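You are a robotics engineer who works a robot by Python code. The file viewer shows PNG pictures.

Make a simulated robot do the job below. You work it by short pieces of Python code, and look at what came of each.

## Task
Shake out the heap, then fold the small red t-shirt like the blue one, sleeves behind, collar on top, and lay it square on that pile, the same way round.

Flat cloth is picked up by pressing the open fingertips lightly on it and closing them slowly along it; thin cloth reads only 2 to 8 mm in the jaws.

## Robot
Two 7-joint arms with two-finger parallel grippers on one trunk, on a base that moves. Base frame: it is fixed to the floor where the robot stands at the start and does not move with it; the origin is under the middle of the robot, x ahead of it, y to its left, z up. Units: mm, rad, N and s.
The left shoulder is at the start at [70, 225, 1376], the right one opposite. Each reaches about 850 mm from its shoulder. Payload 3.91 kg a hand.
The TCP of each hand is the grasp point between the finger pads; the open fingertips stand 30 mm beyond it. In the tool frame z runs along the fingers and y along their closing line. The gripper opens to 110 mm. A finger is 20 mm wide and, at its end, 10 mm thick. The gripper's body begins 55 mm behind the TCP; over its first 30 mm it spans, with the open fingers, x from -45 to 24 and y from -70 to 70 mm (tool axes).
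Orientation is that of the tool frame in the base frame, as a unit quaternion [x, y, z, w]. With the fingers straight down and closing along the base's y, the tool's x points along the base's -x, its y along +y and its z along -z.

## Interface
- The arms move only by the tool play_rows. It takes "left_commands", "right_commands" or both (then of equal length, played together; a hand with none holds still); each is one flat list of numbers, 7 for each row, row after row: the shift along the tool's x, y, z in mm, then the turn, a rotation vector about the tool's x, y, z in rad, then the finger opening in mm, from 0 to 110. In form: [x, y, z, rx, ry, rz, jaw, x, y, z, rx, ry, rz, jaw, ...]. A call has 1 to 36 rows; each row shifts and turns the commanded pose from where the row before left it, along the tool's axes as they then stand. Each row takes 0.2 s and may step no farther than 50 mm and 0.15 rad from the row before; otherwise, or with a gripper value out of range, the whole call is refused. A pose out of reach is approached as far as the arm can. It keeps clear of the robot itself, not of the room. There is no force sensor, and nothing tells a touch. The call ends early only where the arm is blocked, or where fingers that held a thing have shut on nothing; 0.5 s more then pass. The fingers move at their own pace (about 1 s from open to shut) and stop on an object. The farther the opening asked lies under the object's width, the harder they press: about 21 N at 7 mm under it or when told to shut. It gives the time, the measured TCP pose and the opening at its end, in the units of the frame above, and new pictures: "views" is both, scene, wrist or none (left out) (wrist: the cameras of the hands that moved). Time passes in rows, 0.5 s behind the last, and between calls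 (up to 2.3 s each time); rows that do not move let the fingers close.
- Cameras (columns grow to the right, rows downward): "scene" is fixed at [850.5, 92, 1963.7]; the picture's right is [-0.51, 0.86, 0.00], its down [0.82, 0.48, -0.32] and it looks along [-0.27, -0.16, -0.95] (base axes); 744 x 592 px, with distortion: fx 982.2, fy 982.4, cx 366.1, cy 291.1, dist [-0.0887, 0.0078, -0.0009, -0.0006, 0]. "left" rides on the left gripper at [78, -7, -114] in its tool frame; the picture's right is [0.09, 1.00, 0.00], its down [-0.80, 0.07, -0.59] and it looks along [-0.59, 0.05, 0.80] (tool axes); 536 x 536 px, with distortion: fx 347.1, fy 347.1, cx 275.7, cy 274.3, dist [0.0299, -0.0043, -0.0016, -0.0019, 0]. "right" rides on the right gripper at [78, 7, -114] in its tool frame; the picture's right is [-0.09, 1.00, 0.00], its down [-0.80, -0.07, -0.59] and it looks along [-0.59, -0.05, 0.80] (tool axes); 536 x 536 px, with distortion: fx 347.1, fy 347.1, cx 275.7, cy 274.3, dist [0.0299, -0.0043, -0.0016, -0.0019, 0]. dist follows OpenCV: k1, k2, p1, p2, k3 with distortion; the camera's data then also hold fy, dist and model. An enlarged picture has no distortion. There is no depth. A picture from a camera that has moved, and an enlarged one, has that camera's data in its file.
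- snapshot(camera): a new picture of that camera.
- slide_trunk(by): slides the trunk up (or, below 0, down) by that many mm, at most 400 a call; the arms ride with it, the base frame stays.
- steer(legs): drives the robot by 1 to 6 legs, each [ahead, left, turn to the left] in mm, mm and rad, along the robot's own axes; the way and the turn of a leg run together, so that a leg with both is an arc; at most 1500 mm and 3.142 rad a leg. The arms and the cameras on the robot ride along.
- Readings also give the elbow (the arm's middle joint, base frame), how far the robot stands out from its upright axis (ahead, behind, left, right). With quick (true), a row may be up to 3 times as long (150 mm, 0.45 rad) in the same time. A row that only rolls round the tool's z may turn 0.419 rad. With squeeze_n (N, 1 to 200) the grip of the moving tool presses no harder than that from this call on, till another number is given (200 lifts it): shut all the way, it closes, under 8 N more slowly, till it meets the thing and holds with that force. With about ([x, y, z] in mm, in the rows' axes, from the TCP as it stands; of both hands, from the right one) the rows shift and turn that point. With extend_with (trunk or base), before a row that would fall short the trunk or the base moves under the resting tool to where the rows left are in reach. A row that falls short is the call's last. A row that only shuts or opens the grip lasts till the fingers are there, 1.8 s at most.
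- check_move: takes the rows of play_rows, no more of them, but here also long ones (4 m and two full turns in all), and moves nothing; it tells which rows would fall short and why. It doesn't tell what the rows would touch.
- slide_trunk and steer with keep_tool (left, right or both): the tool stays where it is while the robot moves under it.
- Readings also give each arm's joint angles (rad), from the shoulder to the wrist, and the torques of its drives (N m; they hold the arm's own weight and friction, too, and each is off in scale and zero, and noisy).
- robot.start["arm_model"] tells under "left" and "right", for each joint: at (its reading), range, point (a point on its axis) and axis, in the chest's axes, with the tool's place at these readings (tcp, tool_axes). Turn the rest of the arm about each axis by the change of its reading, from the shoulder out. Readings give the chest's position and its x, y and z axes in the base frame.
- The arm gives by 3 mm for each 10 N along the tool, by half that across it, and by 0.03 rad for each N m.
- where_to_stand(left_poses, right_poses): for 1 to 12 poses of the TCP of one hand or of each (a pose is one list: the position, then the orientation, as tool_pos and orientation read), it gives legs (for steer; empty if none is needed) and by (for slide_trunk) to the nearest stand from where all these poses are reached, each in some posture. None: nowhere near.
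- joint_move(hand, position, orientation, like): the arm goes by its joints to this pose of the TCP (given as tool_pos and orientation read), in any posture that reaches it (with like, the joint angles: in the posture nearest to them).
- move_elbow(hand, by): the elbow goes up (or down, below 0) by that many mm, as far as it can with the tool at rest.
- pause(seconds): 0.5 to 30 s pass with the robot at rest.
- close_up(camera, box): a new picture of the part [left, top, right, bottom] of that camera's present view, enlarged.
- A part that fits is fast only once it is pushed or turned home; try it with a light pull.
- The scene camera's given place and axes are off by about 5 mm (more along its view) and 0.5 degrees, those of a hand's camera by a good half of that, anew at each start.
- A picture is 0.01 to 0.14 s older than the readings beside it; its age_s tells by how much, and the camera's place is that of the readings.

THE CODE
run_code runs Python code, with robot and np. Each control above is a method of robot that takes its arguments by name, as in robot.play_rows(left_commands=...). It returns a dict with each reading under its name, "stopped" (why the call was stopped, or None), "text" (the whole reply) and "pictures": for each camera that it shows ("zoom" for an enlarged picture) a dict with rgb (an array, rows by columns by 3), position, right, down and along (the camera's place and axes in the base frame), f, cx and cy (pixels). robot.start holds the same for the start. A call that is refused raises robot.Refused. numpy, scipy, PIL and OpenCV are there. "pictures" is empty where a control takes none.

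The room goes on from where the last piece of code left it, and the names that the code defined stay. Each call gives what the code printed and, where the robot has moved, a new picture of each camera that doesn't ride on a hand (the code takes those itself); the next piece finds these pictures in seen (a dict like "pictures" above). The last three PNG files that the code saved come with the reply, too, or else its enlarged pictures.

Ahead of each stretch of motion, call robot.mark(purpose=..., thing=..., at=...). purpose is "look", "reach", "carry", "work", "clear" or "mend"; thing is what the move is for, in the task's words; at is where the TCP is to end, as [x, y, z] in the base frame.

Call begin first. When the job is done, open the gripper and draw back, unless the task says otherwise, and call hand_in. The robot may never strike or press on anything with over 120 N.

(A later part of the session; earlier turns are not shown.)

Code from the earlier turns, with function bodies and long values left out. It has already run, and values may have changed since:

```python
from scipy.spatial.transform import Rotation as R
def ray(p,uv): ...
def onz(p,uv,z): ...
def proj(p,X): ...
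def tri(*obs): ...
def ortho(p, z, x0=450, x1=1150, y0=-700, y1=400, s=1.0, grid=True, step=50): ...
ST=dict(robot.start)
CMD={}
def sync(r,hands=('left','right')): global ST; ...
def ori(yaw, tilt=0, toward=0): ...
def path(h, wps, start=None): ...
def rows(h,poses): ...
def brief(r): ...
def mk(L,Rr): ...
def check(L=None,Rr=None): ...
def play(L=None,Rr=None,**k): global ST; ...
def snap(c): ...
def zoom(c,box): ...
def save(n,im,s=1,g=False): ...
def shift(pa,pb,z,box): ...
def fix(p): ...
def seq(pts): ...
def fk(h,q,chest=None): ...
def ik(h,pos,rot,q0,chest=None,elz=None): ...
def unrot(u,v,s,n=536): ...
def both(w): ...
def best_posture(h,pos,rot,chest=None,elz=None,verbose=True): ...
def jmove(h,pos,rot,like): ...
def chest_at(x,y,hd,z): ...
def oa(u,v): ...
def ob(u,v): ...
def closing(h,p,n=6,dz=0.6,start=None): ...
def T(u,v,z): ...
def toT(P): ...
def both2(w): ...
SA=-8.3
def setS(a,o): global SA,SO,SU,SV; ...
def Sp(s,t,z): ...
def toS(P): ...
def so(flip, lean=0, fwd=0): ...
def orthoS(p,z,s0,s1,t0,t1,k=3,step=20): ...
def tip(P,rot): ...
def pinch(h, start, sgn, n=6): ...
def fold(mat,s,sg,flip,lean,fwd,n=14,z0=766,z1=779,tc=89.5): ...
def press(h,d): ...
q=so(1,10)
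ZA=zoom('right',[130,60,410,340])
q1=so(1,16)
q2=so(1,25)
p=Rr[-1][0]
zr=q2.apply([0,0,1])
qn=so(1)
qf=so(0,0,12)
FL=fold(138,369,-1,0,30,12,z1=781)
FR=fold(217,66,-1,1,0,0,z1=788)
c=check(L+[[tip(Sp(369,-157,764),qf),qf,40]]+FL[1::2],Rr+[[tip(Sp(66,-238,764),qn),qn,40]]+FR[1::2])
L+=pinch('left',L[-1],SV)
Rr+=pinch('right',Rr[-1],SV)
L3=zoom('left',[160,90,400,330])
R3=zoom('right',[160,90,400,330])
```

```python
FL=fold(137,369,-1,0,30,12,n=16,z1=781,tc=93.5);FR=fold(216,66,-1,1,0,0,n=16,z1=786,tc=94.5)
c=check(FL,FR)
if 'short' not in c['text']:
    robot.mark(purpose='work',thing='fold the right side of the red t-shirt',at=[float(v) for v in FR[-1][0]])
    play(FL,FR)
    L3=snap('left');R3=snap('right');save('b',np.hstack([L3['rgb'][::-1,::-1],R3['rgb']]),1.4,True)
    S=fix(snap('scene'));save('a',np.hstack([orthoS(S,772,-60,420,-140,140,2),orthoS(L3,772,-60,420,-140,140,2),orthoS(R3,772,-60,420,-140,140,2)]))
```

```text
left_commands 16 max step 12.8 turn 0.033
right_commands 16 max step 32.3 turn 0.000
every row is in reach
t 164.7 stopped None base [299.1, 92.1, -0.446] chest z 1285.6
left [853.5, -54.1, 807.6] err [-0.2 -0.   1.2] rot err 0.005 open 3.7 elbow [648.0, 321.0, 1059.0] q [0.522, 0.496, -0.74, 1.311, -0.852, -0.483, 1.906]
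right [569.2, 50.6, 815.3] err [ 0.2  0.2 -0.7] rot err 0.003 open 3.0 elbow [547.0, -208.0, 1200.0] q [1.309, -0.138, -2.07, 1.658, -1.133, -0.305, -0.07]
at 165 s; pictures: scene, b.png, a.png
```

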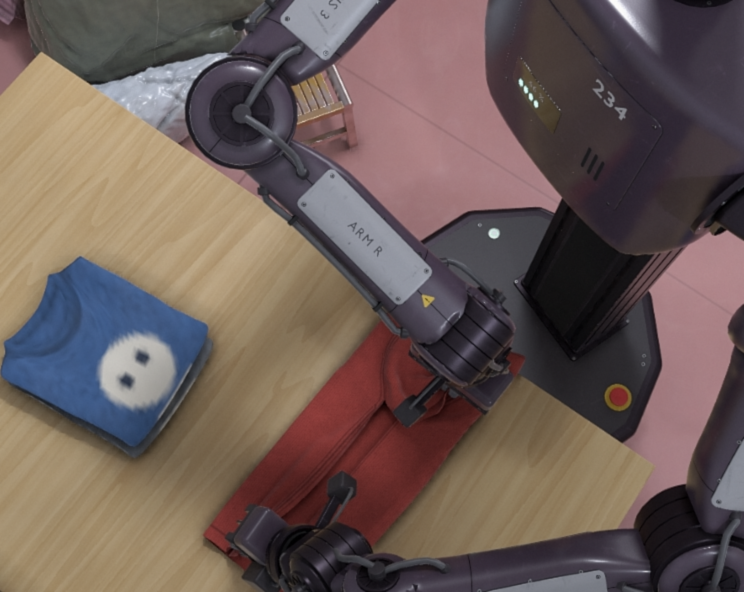

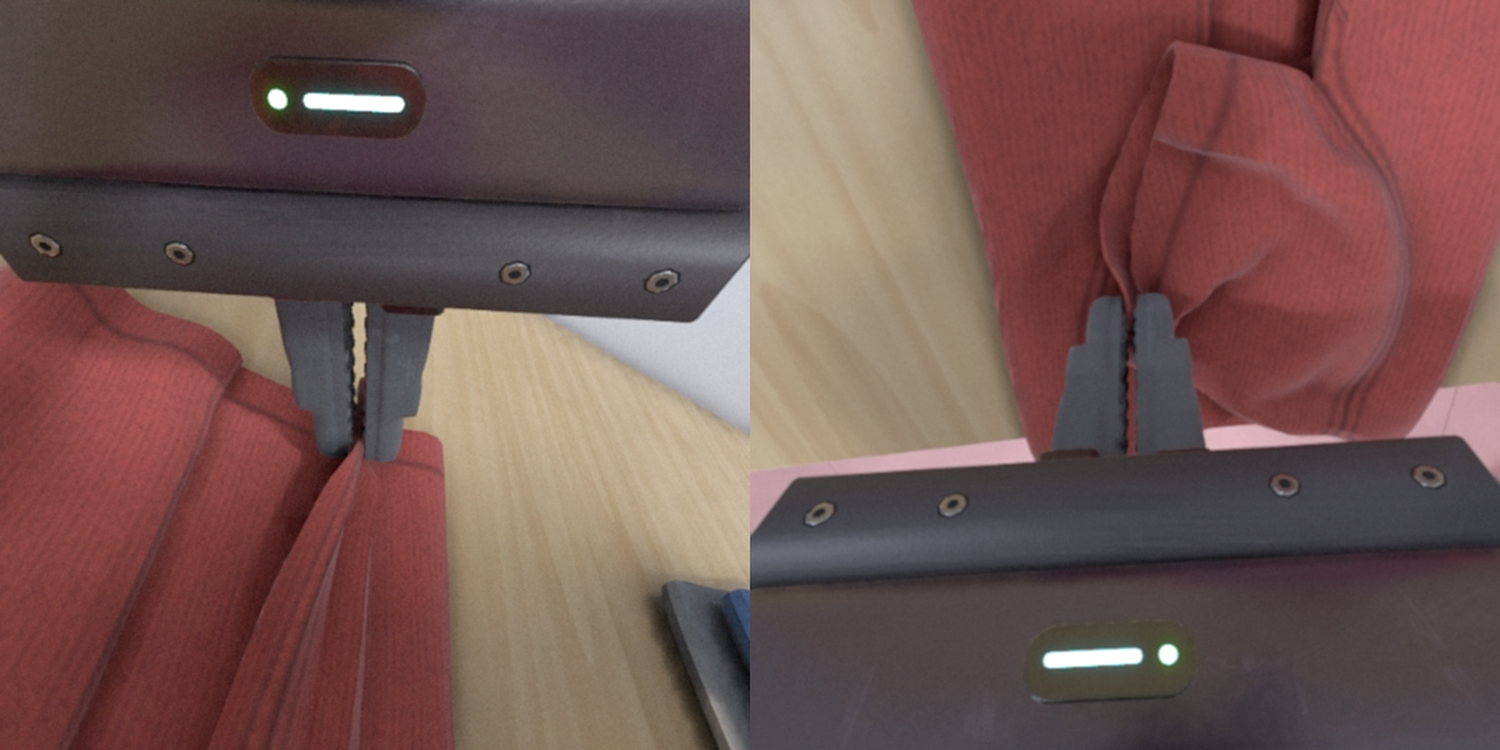

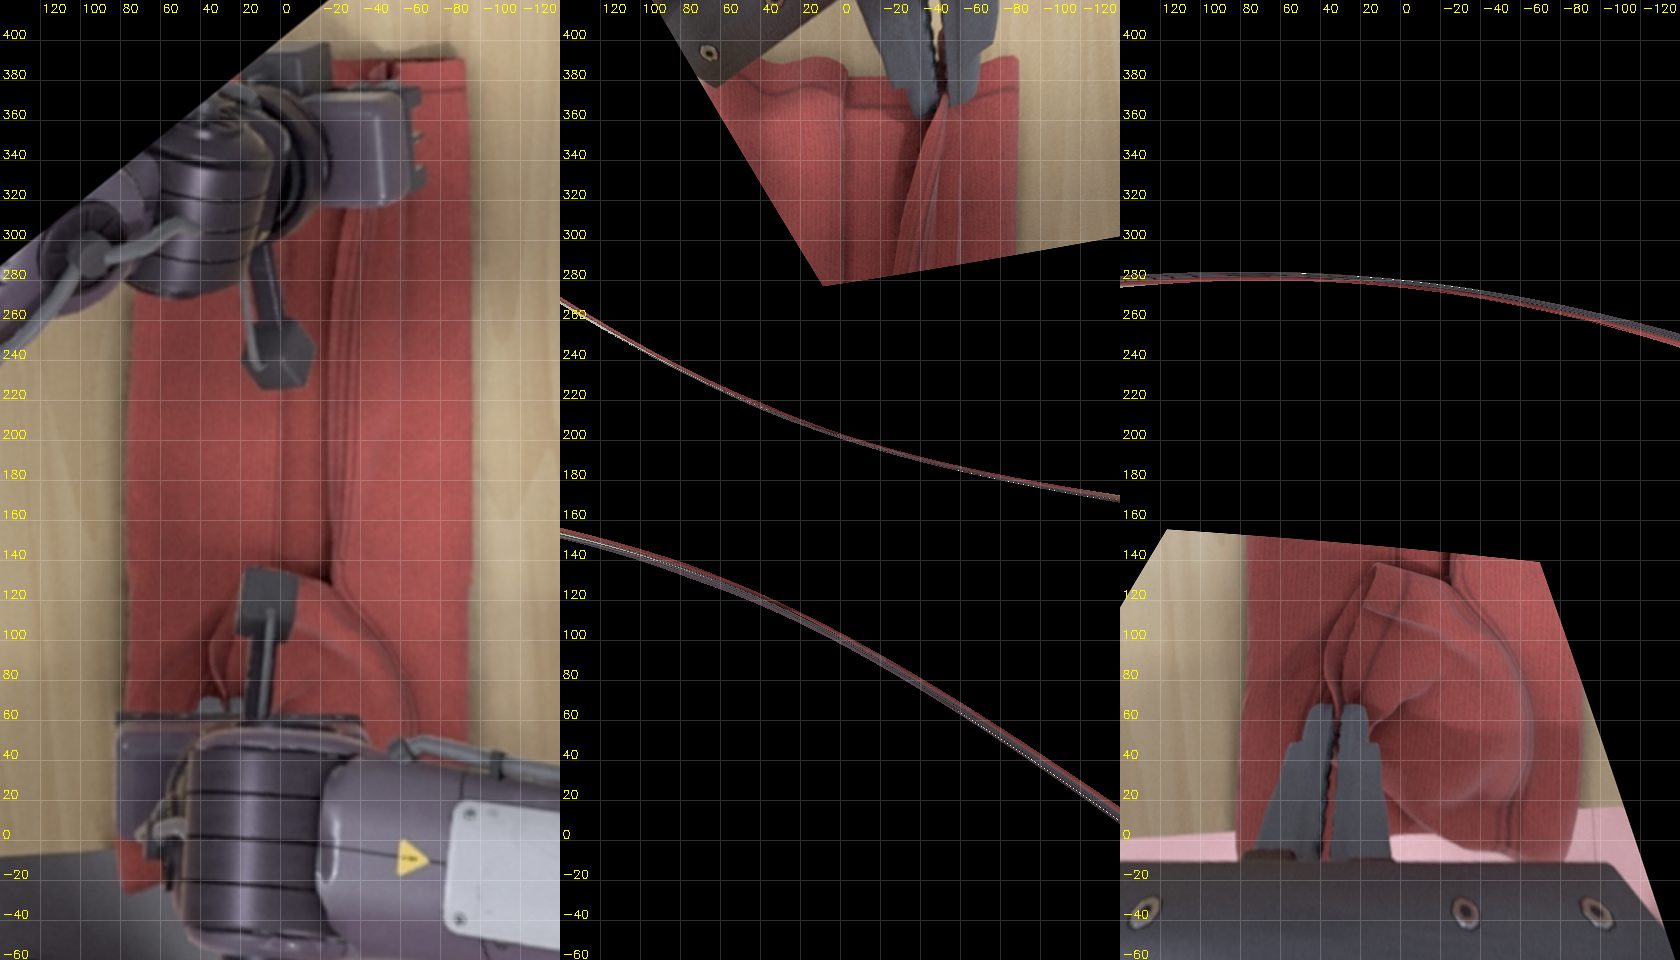

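```python
def sh(h,out=12,fwd=0):
    # closing along the shirt, camera outside; wrist leans outward by out, fingers point to +s by fwd
    sg=1 if h=='left' else -1
    return R.from_rotvec(-SV*np.radians(fwd))*R.from_rotvec(SU*np.radians(-sg*out))*ori(SA-sg*90)
print(sh('left').apply([0,0,1]),sh('right',12,60).apply([0,0,1]))
pl,ql_,_=CMD['left'];pr,qr_,_=CMD['right'];zl=ql_.apply([0,0,1])
# places that the base's turn will carry to just short of the hem
B0=np.array([299.1,92.1,0]);B1=np.array([286,55,0]);dH=17.2;Rb=R.from_euler('z',-dH,degrees=True)
pre=lambda P:B0+Rb.apply(P-B1)
tl=pre(Sp(335,95,915));tr=pre(Sp(315,-125,915));print(tl,tr)
L=path('left',[(2,pl+4*SV,None,22),(3,pl+5*SV-zl*8,None,22),(6,pl+5*SV-zl*60,None,30),(20,tl,Rb*sh('left',12,8),44)])
Rr=path('right',[(2,pr+12*SV,None,26),(3,pr+13*SV+[0,0,8],None,26),(6,pr+13*SV+[0,0,70],None,34),(20,tr,Rb*sh('right',12,8),44)])
c=check(L,Rr)
if 'short' not in c['text']:
    robot.mark(purpose='clear',thing='right side of the red t-shirt',at=[float(v) for v in tl])
    play(L,Rr)
    Sa=fix(snap('scene'));ZS=fix(zoom('scene',[350,285,560,455]));save('c',ZS,1.4,True)
    robot.mark(purpose='reach',thing='hem of the red t-shirt',at=[float(v) for v in Sp(335,95,915)])
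    d=R.from_euler('z',25.5-dH/2,degrees=True).apply(B1-B0)
    r=robot.steer(legs=[[float(d[0]),float(d[1]),float(np.radians(dH))]]);sync(r);brief(r)
    L3=snap('left');R3=snap('right');save('b',np.hstack([L3['rgb'],R3['rgb']]),1.4,True)
    S=fix(snap('scene'));save('a',np.hstack([orthoS(p_,772,-60,420,-140,140,1.8) for p_ in(Sa,L3,R3)]))
```

```text
[-0.03001334 -0.20573398 -0.9781476 ] [ 0.8682413   0.08344975 -0.4890738 ]
[839.51770101 -51.73466039 915.        ] [ 726.75355403 -241.69320101  915.        ]
left_commands 20 max step 21.2 turn 0.139
right_commands 20 max step 43.5 turn 0.133
every row is in reach
t 170.8 stopped None base [299.1, 92.1, -0.446] chest z 1286.7
left [838.9, -51.4, 915.9] err [-0.6  0.3  0.9] rot err 0.003 open 43.3 elbow [738.0, 289.0, 1177.0] q [1.122, 0.546, -1.258, 1.407, -1.309, -0.33, 0.689]
right [726.9, -241.1, 915.3] err [0.1 0.6 0.3] rot err 0.003 open 44.8 elbow [421.0, -397.0, 1250.0] q [1.436, 0.649, -1.752, 1.581, -1.058, -0.096, 0.89]
t 172.2 stopped None base [287.5, 54.9, -0.144] chest z 1286.7
left [844.5, 76.1, 916.0] err [0. 0. 0.] rot err 0.000 open 43.3 elbow [647.0, 371.0, 1177.0] q [1.122, 0.546, -1.258, 1.407, -1.309, -0.328, 0.689]
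right [793.1, -138.6, 915.2] err [0. 0. 0.] rot err 0.000 open 44.8 elbow [546.0, -377.0, 1250.0] q [1.438, 0.649, -1.752, 1.58, -1.058, -0.096, 0.89]
at 172 s; pictures: scene, c.png, b.png, a.png
```

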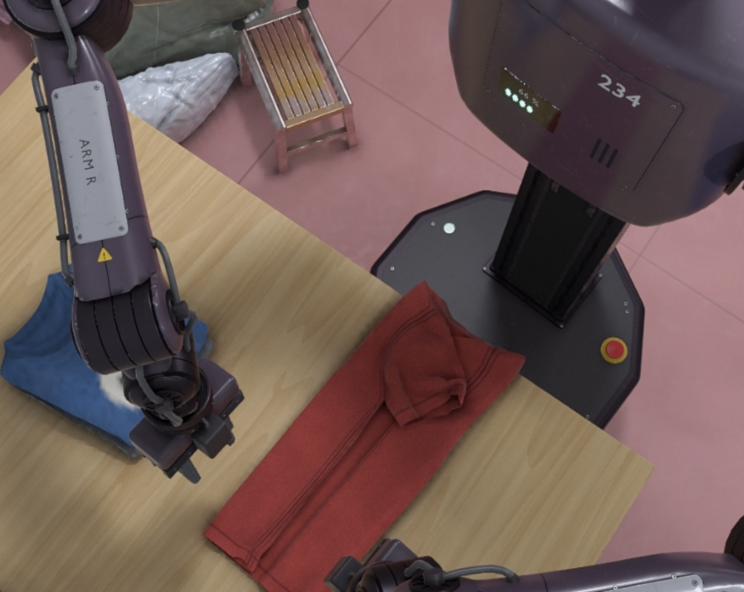

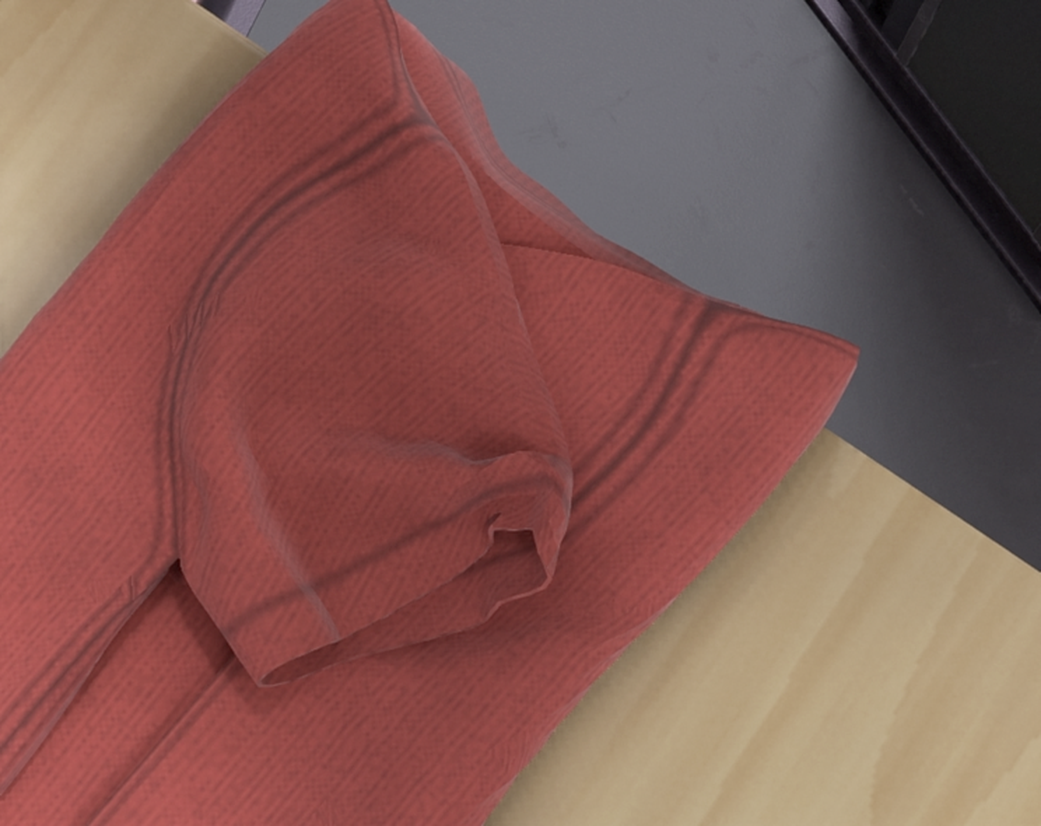

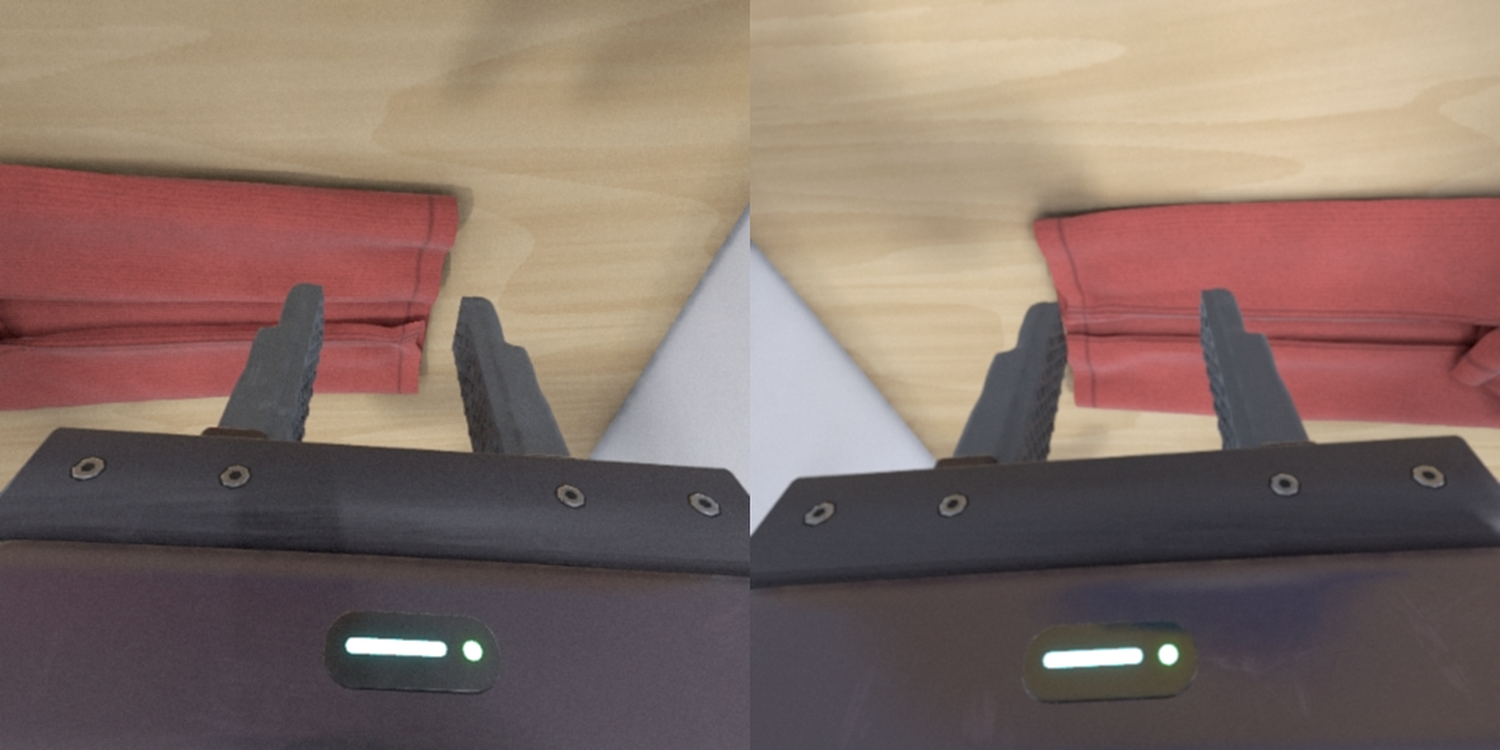

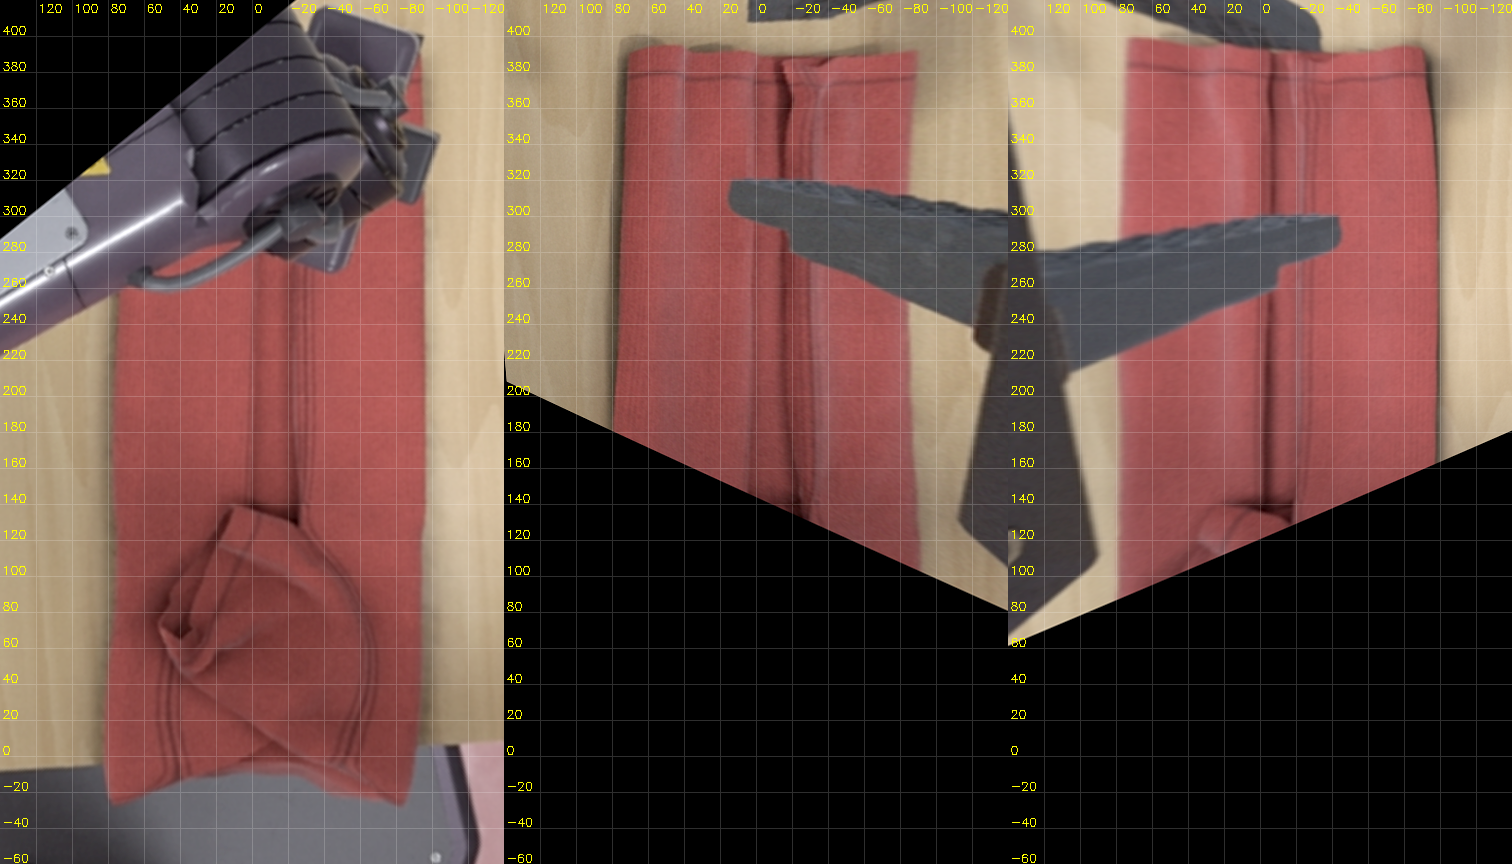

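```python
for sb,z in((-440,1286),(-400,1286),(-440,1376)):
    b=Sp(sb,-9,0);ch=chest_at(b[0],b[1],SA,z);print(sb,z,b.round())
    for h,t in(('left',52),('right',-70)):
        best_posture(h,tip(Sp(75,t,890),sh(h,12,15)),sh(h,12,15),ch)
        for tl in(55,70): best_posture(h,tip(Sp(0,t,772),sh(h,12,tl)),sh(h,12,tl),ch)
```

```text
-440 1286 [63. 86.  0.]
left [ 1.39  0.59 -1.72  1.69 -1.02 -0.3   0.99] margin 0.45 elbow [ 439.  412. 1236.]
left [ 0.7   0.62 -2.03  1.7   0.89 -0.8  -0.41] margin 0.53 elbow [ 344.  433. 1086.]
left [ 0.83  0.29 -2.55  1.41  1.43 -0.93 -0.38] margin 0.02 elbow [ 378.  345. 1079.]
right [ 1.38  0.59 -1.72  1.69 -1.02 -0.3   0.99] margin 0.45 elbow [ 330. -333. 1236.]
right [ 0.7   0.62 -2.03  1.7   0.88 -0.79 -0.41] margin 0.54 elbow [ 233. -326. 1086.]
right [ 0.83  0.29 -2.55  1.4   1.42 -0.93 -0.38] margin 0.02 elbow [ 291. -251. 1079.]
-400 1286 [102.  81.   0.]
left [ 1.38  0.64 -1.74  1.84 -1.02 -0.37  1.07] margin 0.44 elbow [ 472.  420. 1236.]
left [ 0.74  0.56 -2.22  1.74  1.09 -0.86 -0.46] margin 0.34 elbow [ 393.  414. 1086.]
left [ 0.59  0.42 -2.26  1.47  1.45 -0.68 -0.64] margin 0.02 elbow [ 365.  380. 1047.]
right [ 1.38  0.64 -1.74  1.84 -1.02 -0.37  1.07] margin 0.44 elbow [ 360. -350. 1236.]
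right [ 0.74  0.56 -2.22  1.73  1.09 -0.86 -0.46] margin 0.35 elbow [ 285. -322. 1086.]
right [ 0.59  0.42 -2.26  1.47  1.45 -0.68 -0.63] margin 0.02 elbow [ 268. -281. 1048.]
-440 1376 [63. 86.  0.]
left [ 1.1   0.55 -1.62  1.5  -0.88 -0.42  0.74] margin 0.58 elbow [ 420.  402. 1256.]
left [ 0.86  0.3  -2.5   1.32  0.8  -0.9   0.19] margin 0.07 elbow [ 384.  345. 1176.]
left [ 0.63  0.17 -2.55  0.95  1.18 -0.88 -0.02] margin 0.02 elbow [ 331.  314. 1126.]
right [ 1.1   0.55 -1.62  1.5  -0.88 -0.42  0.74] margin 0.58 elbow [ 315. -318. 1256.]
right [ 0.86  0.3  -2.49  1.31  0.8  -0.9   0.19] margin 0.07 elbow [ 296. -253. 1176.]
right [ 0.63  0.17 -2.55  0.94  1.18 -0.88 -0.01] margin 0.02 elbow [ 255. -208. 1127.]
at 172 s; pictures: none, as the robot has not moved
```

```python
qL=sh('left',12,0);qR=sh('right',12,0)
L=path('left',[(5,tip(Sp(387,54,815),qL),qL,44),(7,tip(Sp(388,51,782),qL),qL,44),(10,tip(Sp(388,50,764.5),qL),qL,44)])
Rr=path('right',[(5,tip(Sp(387,-72,815),qR),qR,44),(7,tip(Sp(388,-69,782),qR),qR,44),(10,tip(Sp(388,-68,764.5),qR),qR,44)])
c=check(L+[[tip(Sp(300,50,890),qL),qL,0]],Rr+[[tip(Sp(300,-68,890),qR),qR,0]])
if 'short' not in c['text']:
    robot.mark(purpose='reach',thing='hem of the red t-shirt',at=[float(v) for v in L[-1][0]])
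    play(L,Rr)
    L3=zoom('left',[130,60,410,340]);R3=zoom('right',[130,60,410,340]);save('b',np.hstack([L3['rgb'],R3['rgb']]),1.4,True)
```

```text
left_commands 11 max step 153.3 turn 0.028
right_commands 11 max step 153.3 turn 0.028
every row is in reach
t 174.7 stopped None base [287.5, 54.9, -0.144] chest z 1286.2
left [894.9, 29.9, 796.0] err [ 3.3 -1.5  2.2] rot err 0.007 open 42.9 elbow [648.0, 172.0, 1170.0] q [1.18, -0.127, -1.77, 0.185, -1.084, 0.264, 0.37]
right [874.6, -97.4, 795.2] err [1.8 0.3 1.4] rot err 0.005 open 44.4 elbow [605.0, -198.0, 1182.0] q [1.241, -0.005, -1.958, 0.468, -0.976, 0.346, 0.613]
at 175 s; pictures: scene, b.png
```

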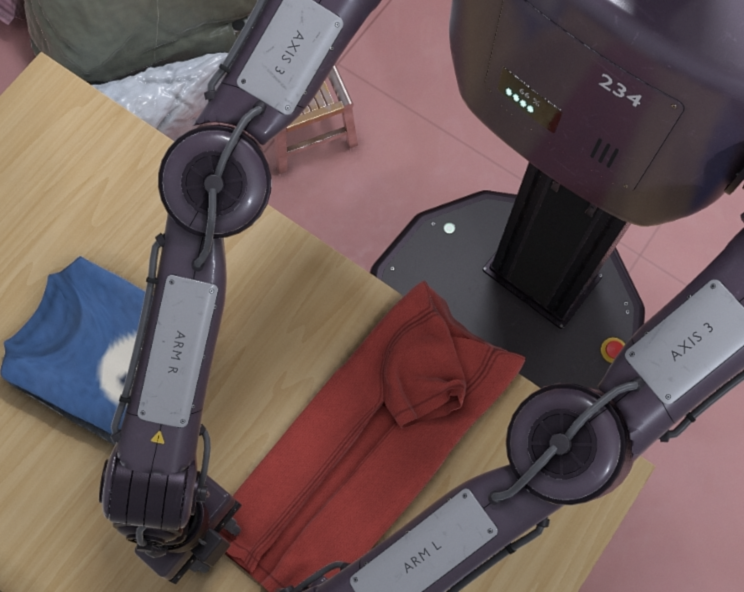

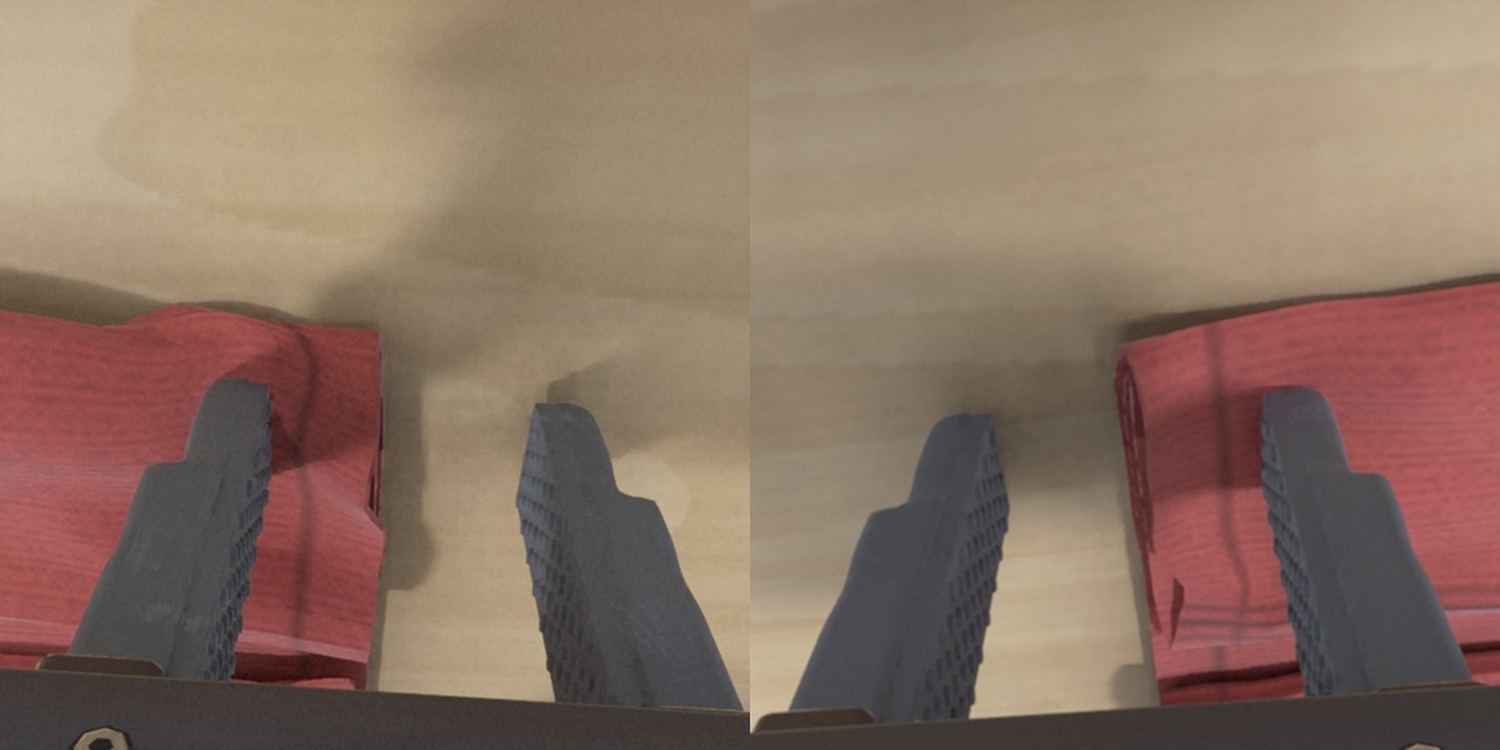

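```python
play(pinch('left',CMD['left'],-SU),pinch('right',CMD['right'],-SU))
L3=zoom('left',[160,90,400,330]);R3=zoom('right',[160,90,400,330]);save('b',np.hstack([L3['rgb'],R3['rgb']]),1.4,True)
print(toS(ST['left_tool_pos']),toS(ST['right_tool_pos']))
```

```text
t 176.9 stopped None base [287.6, 54.9, -0.144] chest z 1287.1
left [873.3, 33.5, 795.9] err [ 2.  -0.9  2.1] rot err 0.004 open 3.3 elbow [661.0, 244.0, 1164.0] q [1.148, 0.119, -1.574, 0.628, -1.093, -0.01, 0.459]
right [854.2, -94.2, 795.7] err [1.7 0.6 1.9] rot err 0.004 open 4.4 elbow [601.0, -240.0, 1186.0] q [1.248, 0.136, -1.873, 0.731, -0.969, 0.192, 0.675]
[369.5566725   55.67282303 795.9       ] [369.0910168  -73.44682367 795.7       ]
at 177 s; pictures: scene, b.png
```

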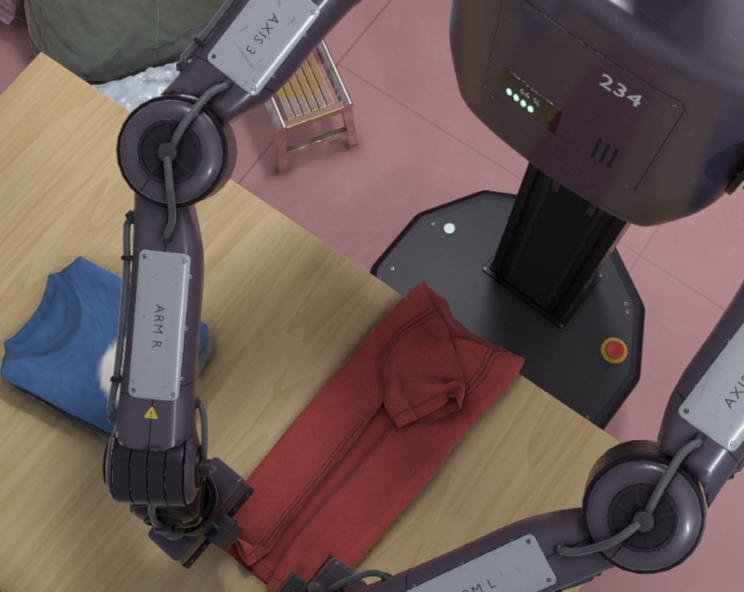

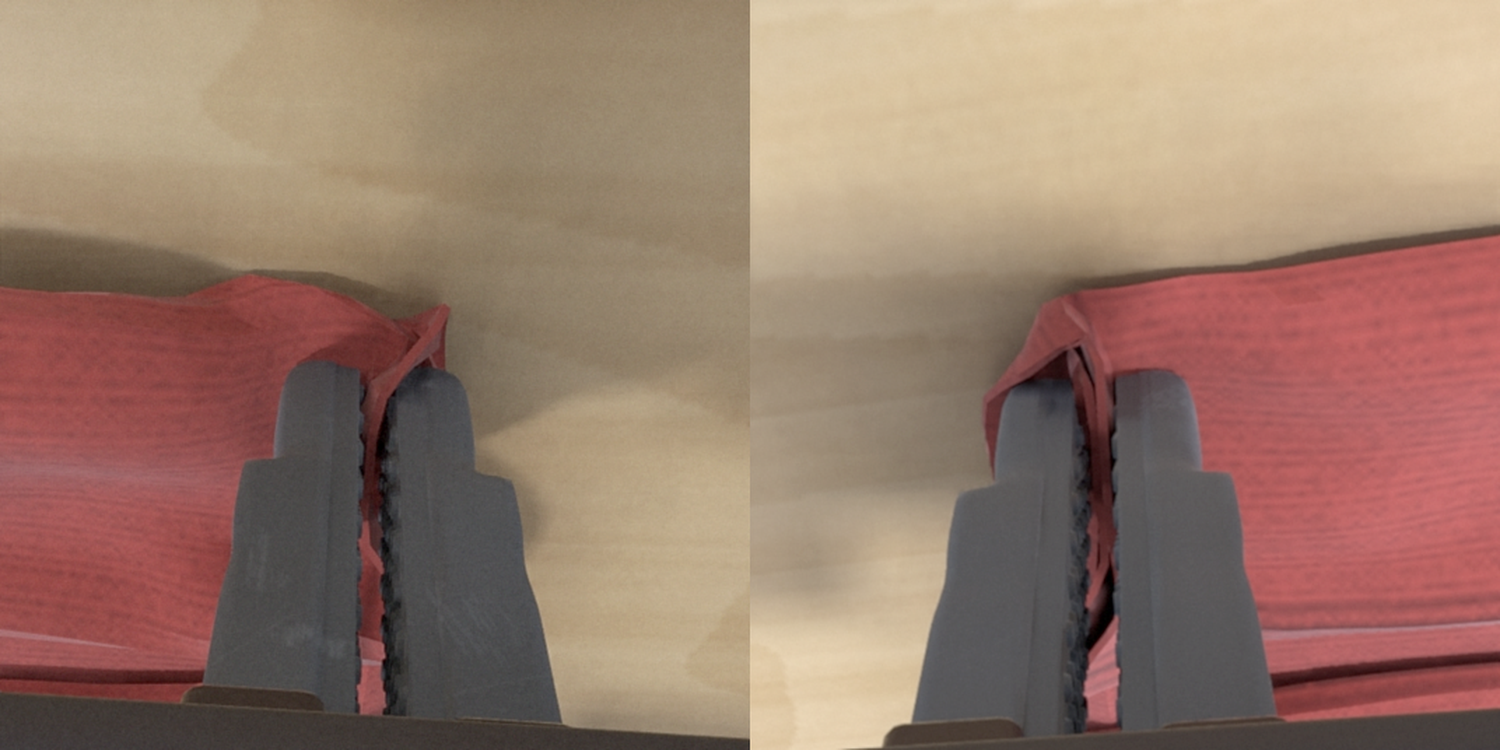

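```python
def hp(w,tl=50,tr=-68):
    # w: (row, s, z, fwd, jaw) for the fingertips
    return [path(h,[(i,tip(Sp(s,t,z),sh(h,12,f)),sh(h,12,f),j) for i,s,z,f,j in w]) for h,t in(('left',tl),('right',tr))]
L,Rr=hp([(3,360,800,0,0),(6,335,852,3,0),(9,295,892,8,0)])
robot.mark(purpose='work',thing='fold the hem up to the shoulders',at=[float(v) for v in Sp(-15,56,805)])
play(L,Rr)
L3=snap('left');R3=snap('right');save('b',np.hstack([L3['rgb'],R3['rgb']]),1.4,True)
ZS=fix(zoom('scene',[200,390,450,592]));save('c',ZS,1.4,True)
```

```text
t 179.4 stopped None base [287.5, 54.9, -0.144] chest z 1287.1
left [794.6, 46.2, 921.4] err [-1.   0.8  0.3] rot err 0.005 open 3.3 elbow [653.0, 370.0, 1191.0] q [1.189, 0.548, -1.401, 1.59, -1.276, -0.319, 0.908]
right [776.0, -83.6, 921.8] err [-0.7  0.1  0.7] rot err 0.004 open 4.1 elbow [562.0, -356.0, 1241.0] q [1.403, 0.56, -1.698, 1.632, -1.108, -0.169, 1.012]
at 180 s; pictures: scene, b.png, c.png
```

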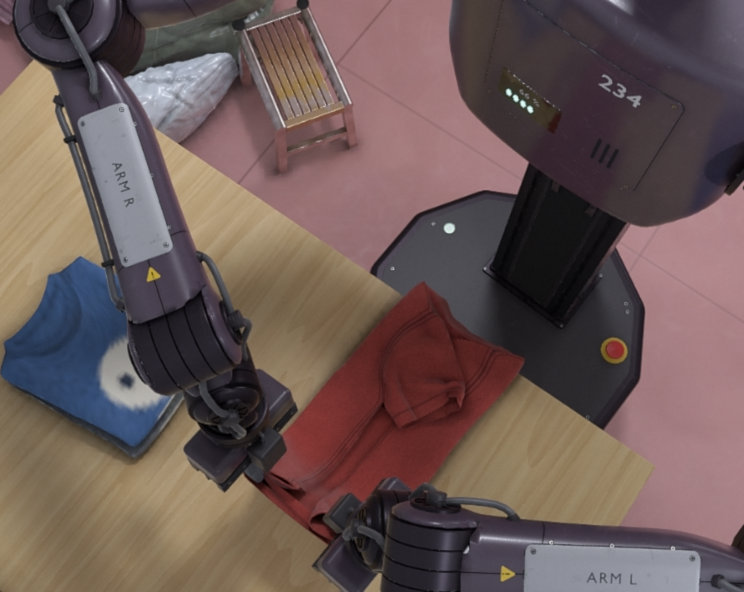

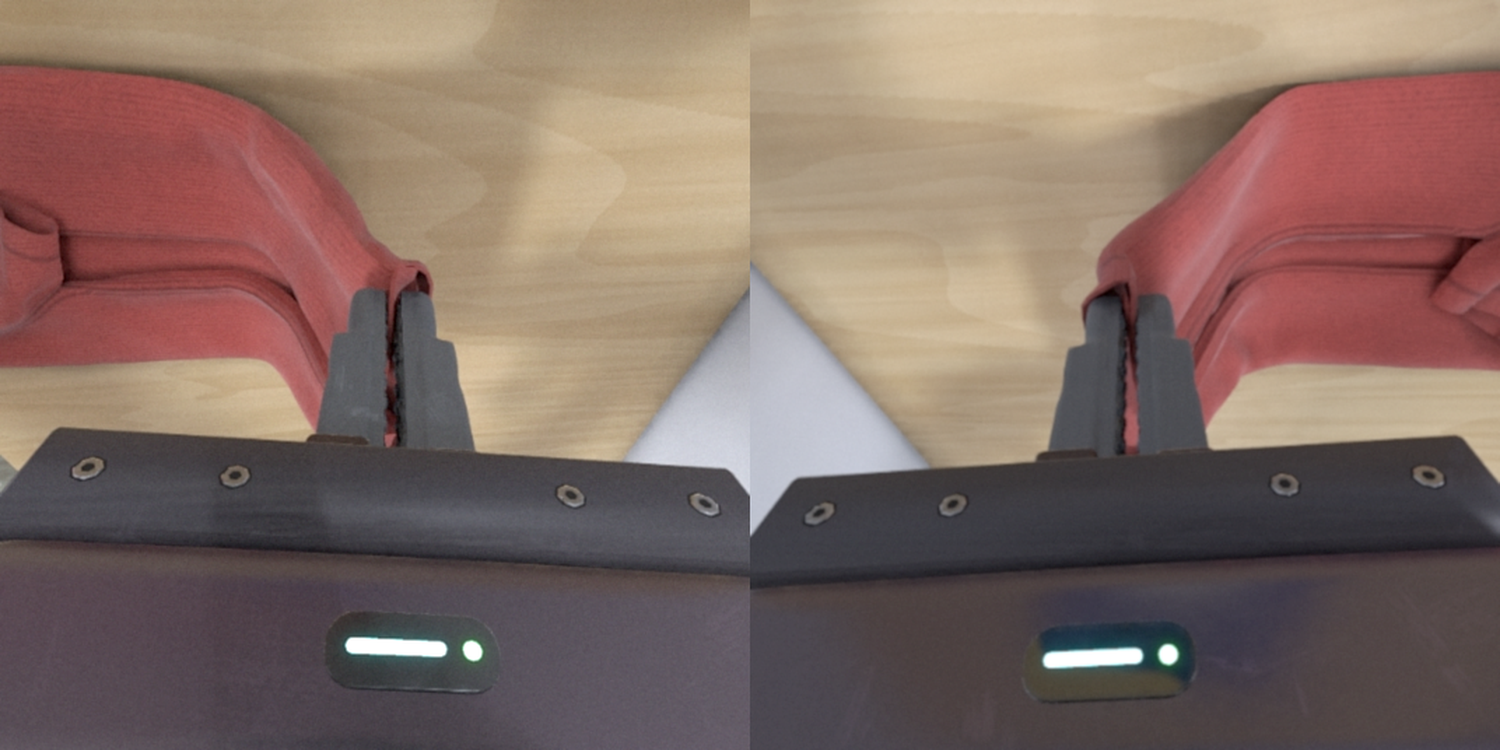

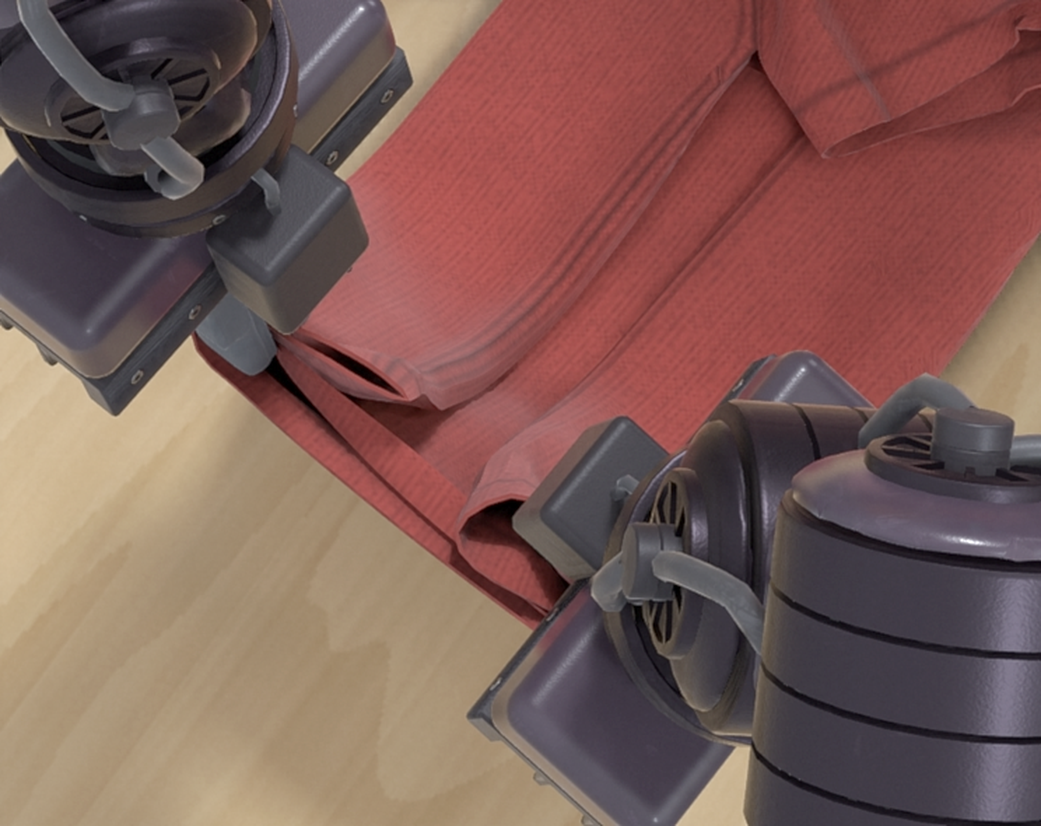

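```python
r=robot.steer(legs=[[-225,0,0]]);sync(r);brief(r)
CMD['left'][2]=0.;CMD['right'][2]=0.
print(toS(ST['left_tool_pos']),toS(ST['right_tool_pos']))
L,Rr=hp([(4,38,858,28,0),(8,12,815,46,0),(11,3,790,55,0)])
c=check(L,Rr)
if 'short' not in c['text']:
    play(L,Rr)
    L3=snap('left');R3=snap('right');save('b',np.hstack([L3['rgb'],R3['rgb']]),1.4,True)
    ZS=fix(zoom('scene',[290,270,560,490]));save('c',ZS,1.4,True)
    save('a',orthoS(ZS,778,-70,220,-130,120,3))
```

```text
t 182.1 stopped None base [59.8, 88.1, -0.142] chest z 1287.1
left [568.4, 78.3, 921.0] err [0. 0. 0.] rot err 0.000 open 3.3 elbow [426.0, 402.0, 1191.0] q [1.187, 0.548, -1.401, 1.588, -1.274, -0.321, 0.908]
right [549.7, -51.3, 921.4] err [0. 0. 0.] rot err 0.000 open 4.1 elbow [335.0, -324.0, 1241.0] q [1.403, 0.562, -1.698, 1.635, -1.105, -0.176, 1.012]
[ 61.38310161  55.9893727  921.        ] [ 61.587533   -74.95263052 921.4       ]
left_commands 11 max step 15.7 turn 0.088
right_commands 11 max step 15.7 turn 0.087
every row is in reach
t 185.2 stopped None base [59.8, 88.1, -0.142] chest z 1286.4
left [486.9, 91.2, 806.6] err [ 0.   0.8 -0.2] rot err 0.007 open 3.3 elbow [386.0, 413.0, 1124.0] q [0.956, 0.552, -2.306, 1.759, 0.904, -0.93, -0.22]
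right [468.1, -39.1, 807.0] err [ 0.1 -0.4  0.2] rot err 0.004 open 4.1 elbow [324.0, -293.0, 1155.0] q [1.138, 0.424, -2.541, 1.765, 0.899, -1.051, 0.016]
at 185 s; pictures: scene, b.png, c.png, a.png
```

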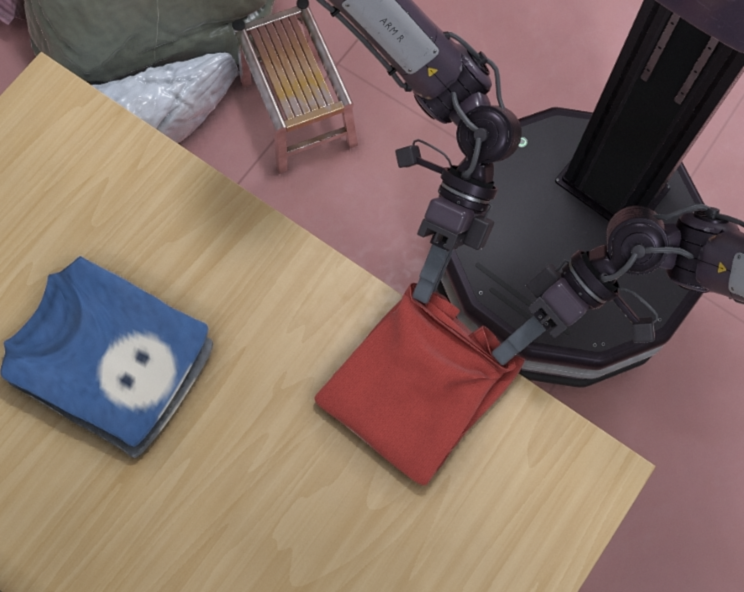

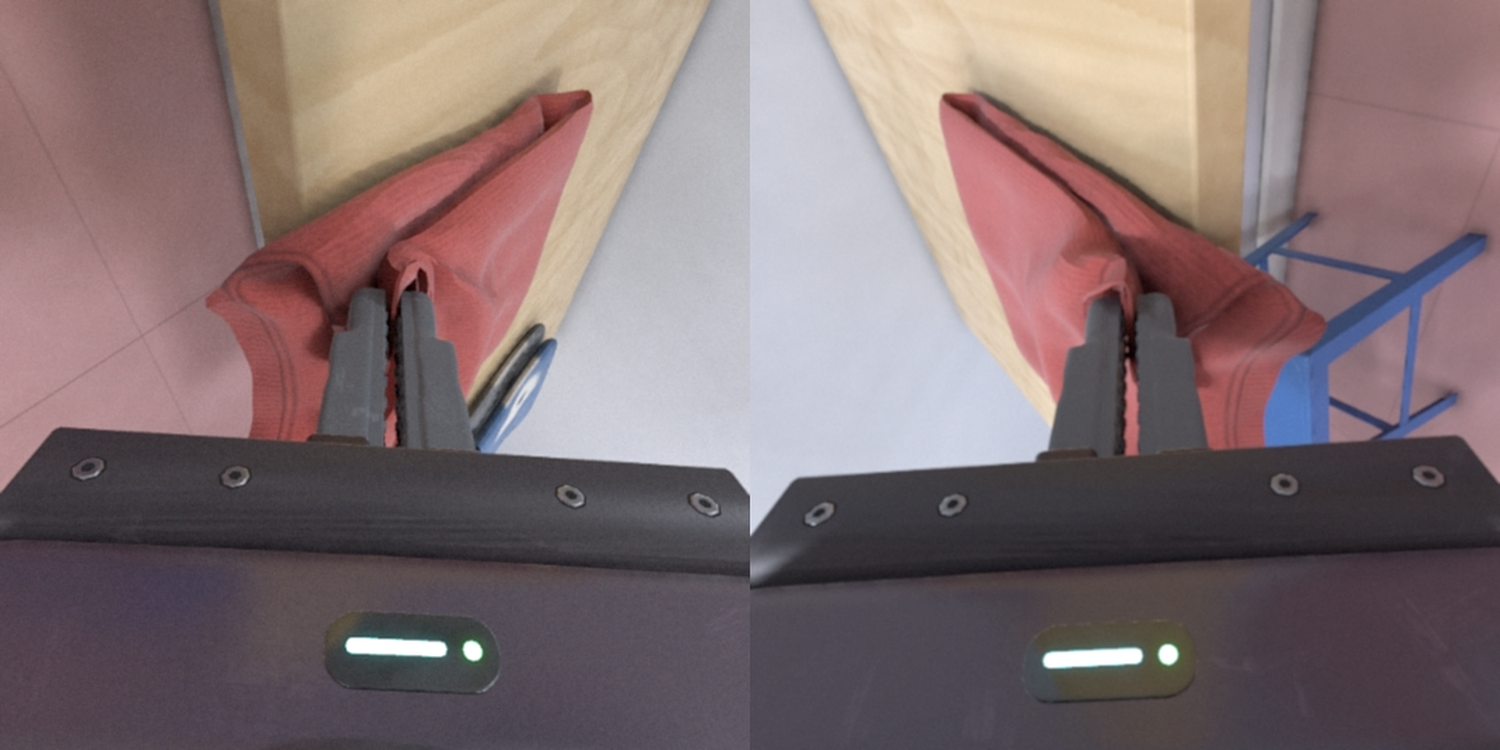

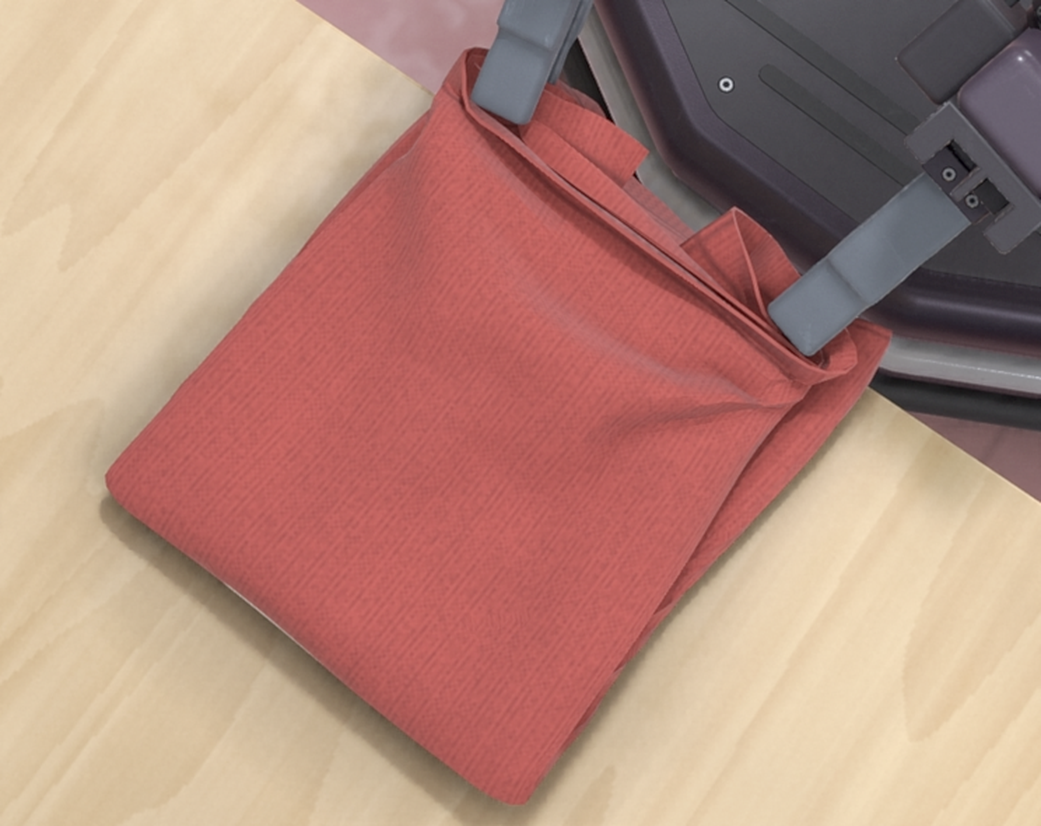

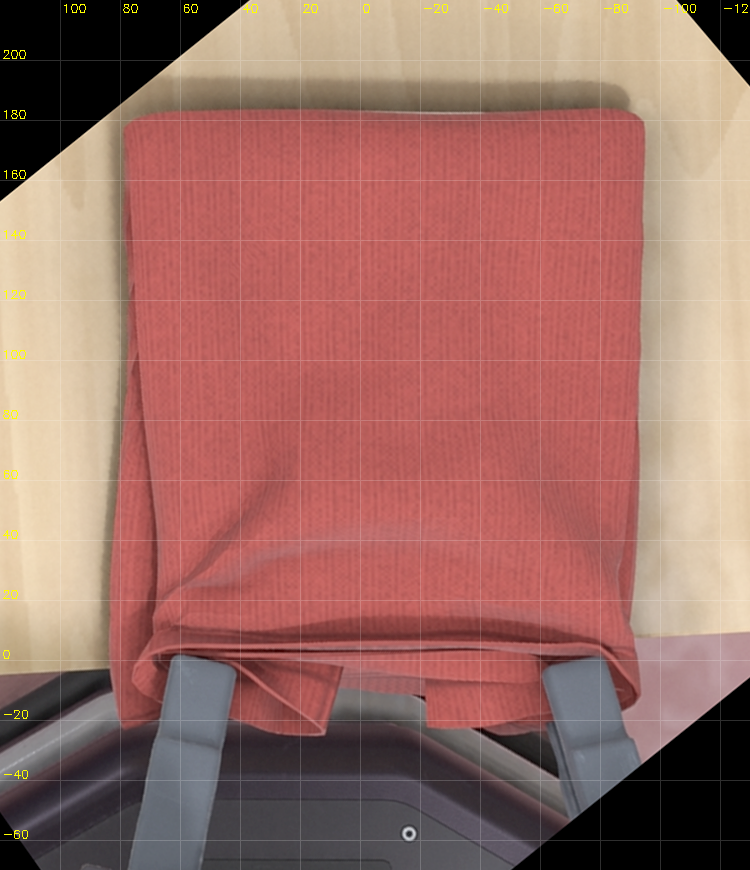

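```python
L,Rr=hp([(2,0,786,55,0),(4,-1,786,55,22),(5,-8,790,56,22),(8,-42,806,60,26),(11,-62,800,64,70)],54,-66)
L[0][2]=L[1][2]=0.;Rr[0][2]=Rr[1][2]=0.
for X in (L,Rr): X[2][2]=14.
nx=hp([(1,-50,775,64,70),(2,-2,770,64,70),(3,-2,765,64,0)],58,-68)
c=check(L+nx[0],Rr+nx[1])
if 'short' not in c['text']:
    robot.mark(purpose='clear',thing='hem of the red t-shirt',at=[float(v) for v in L[-1][0]])
    play(L,Rr)
    L3=snap('left');R3=snap('right');save('b',np.hstack([L3['rgb'],R3['rgb']]),1.6,True)
    ZS=fix(zoom('scene',[370,260,550,400]));save('c',ZS,1.4,True)
    save('a',orthoS(fix(zoom('scene',[290,270,560,490])),778,-70,220,-130,120,3))
```

```text
left_commands 14 max step 48.3 turn 0.023
right_commands 14 max step 48.3 turn 0.023
every row is in reach
t 197.5 stopped None base [59.8, 88.1, -0.142] chest z 1286.8
left [420.6, 103.7, 813.1] err [-0.2 -0.4  0.2] rot err 0.003 open 69.9 elbow [301.0, 430.0, 1056.0] q [0.518, 0.579, -2.082, 1.738, 1.353, -0.639, -0.805]
right [401.7, -27.1, 812.4] err [-0.  -0.1 -0.5] rot err 0.005 open 69.6 elbow [230.0, -295.0, 1061.0] q [0.639, 0.492, -2.262, 1.703, 1.464, -0.75, -0.759]
at 197 s; pictures: scene, b.png, c.png, a.png
```

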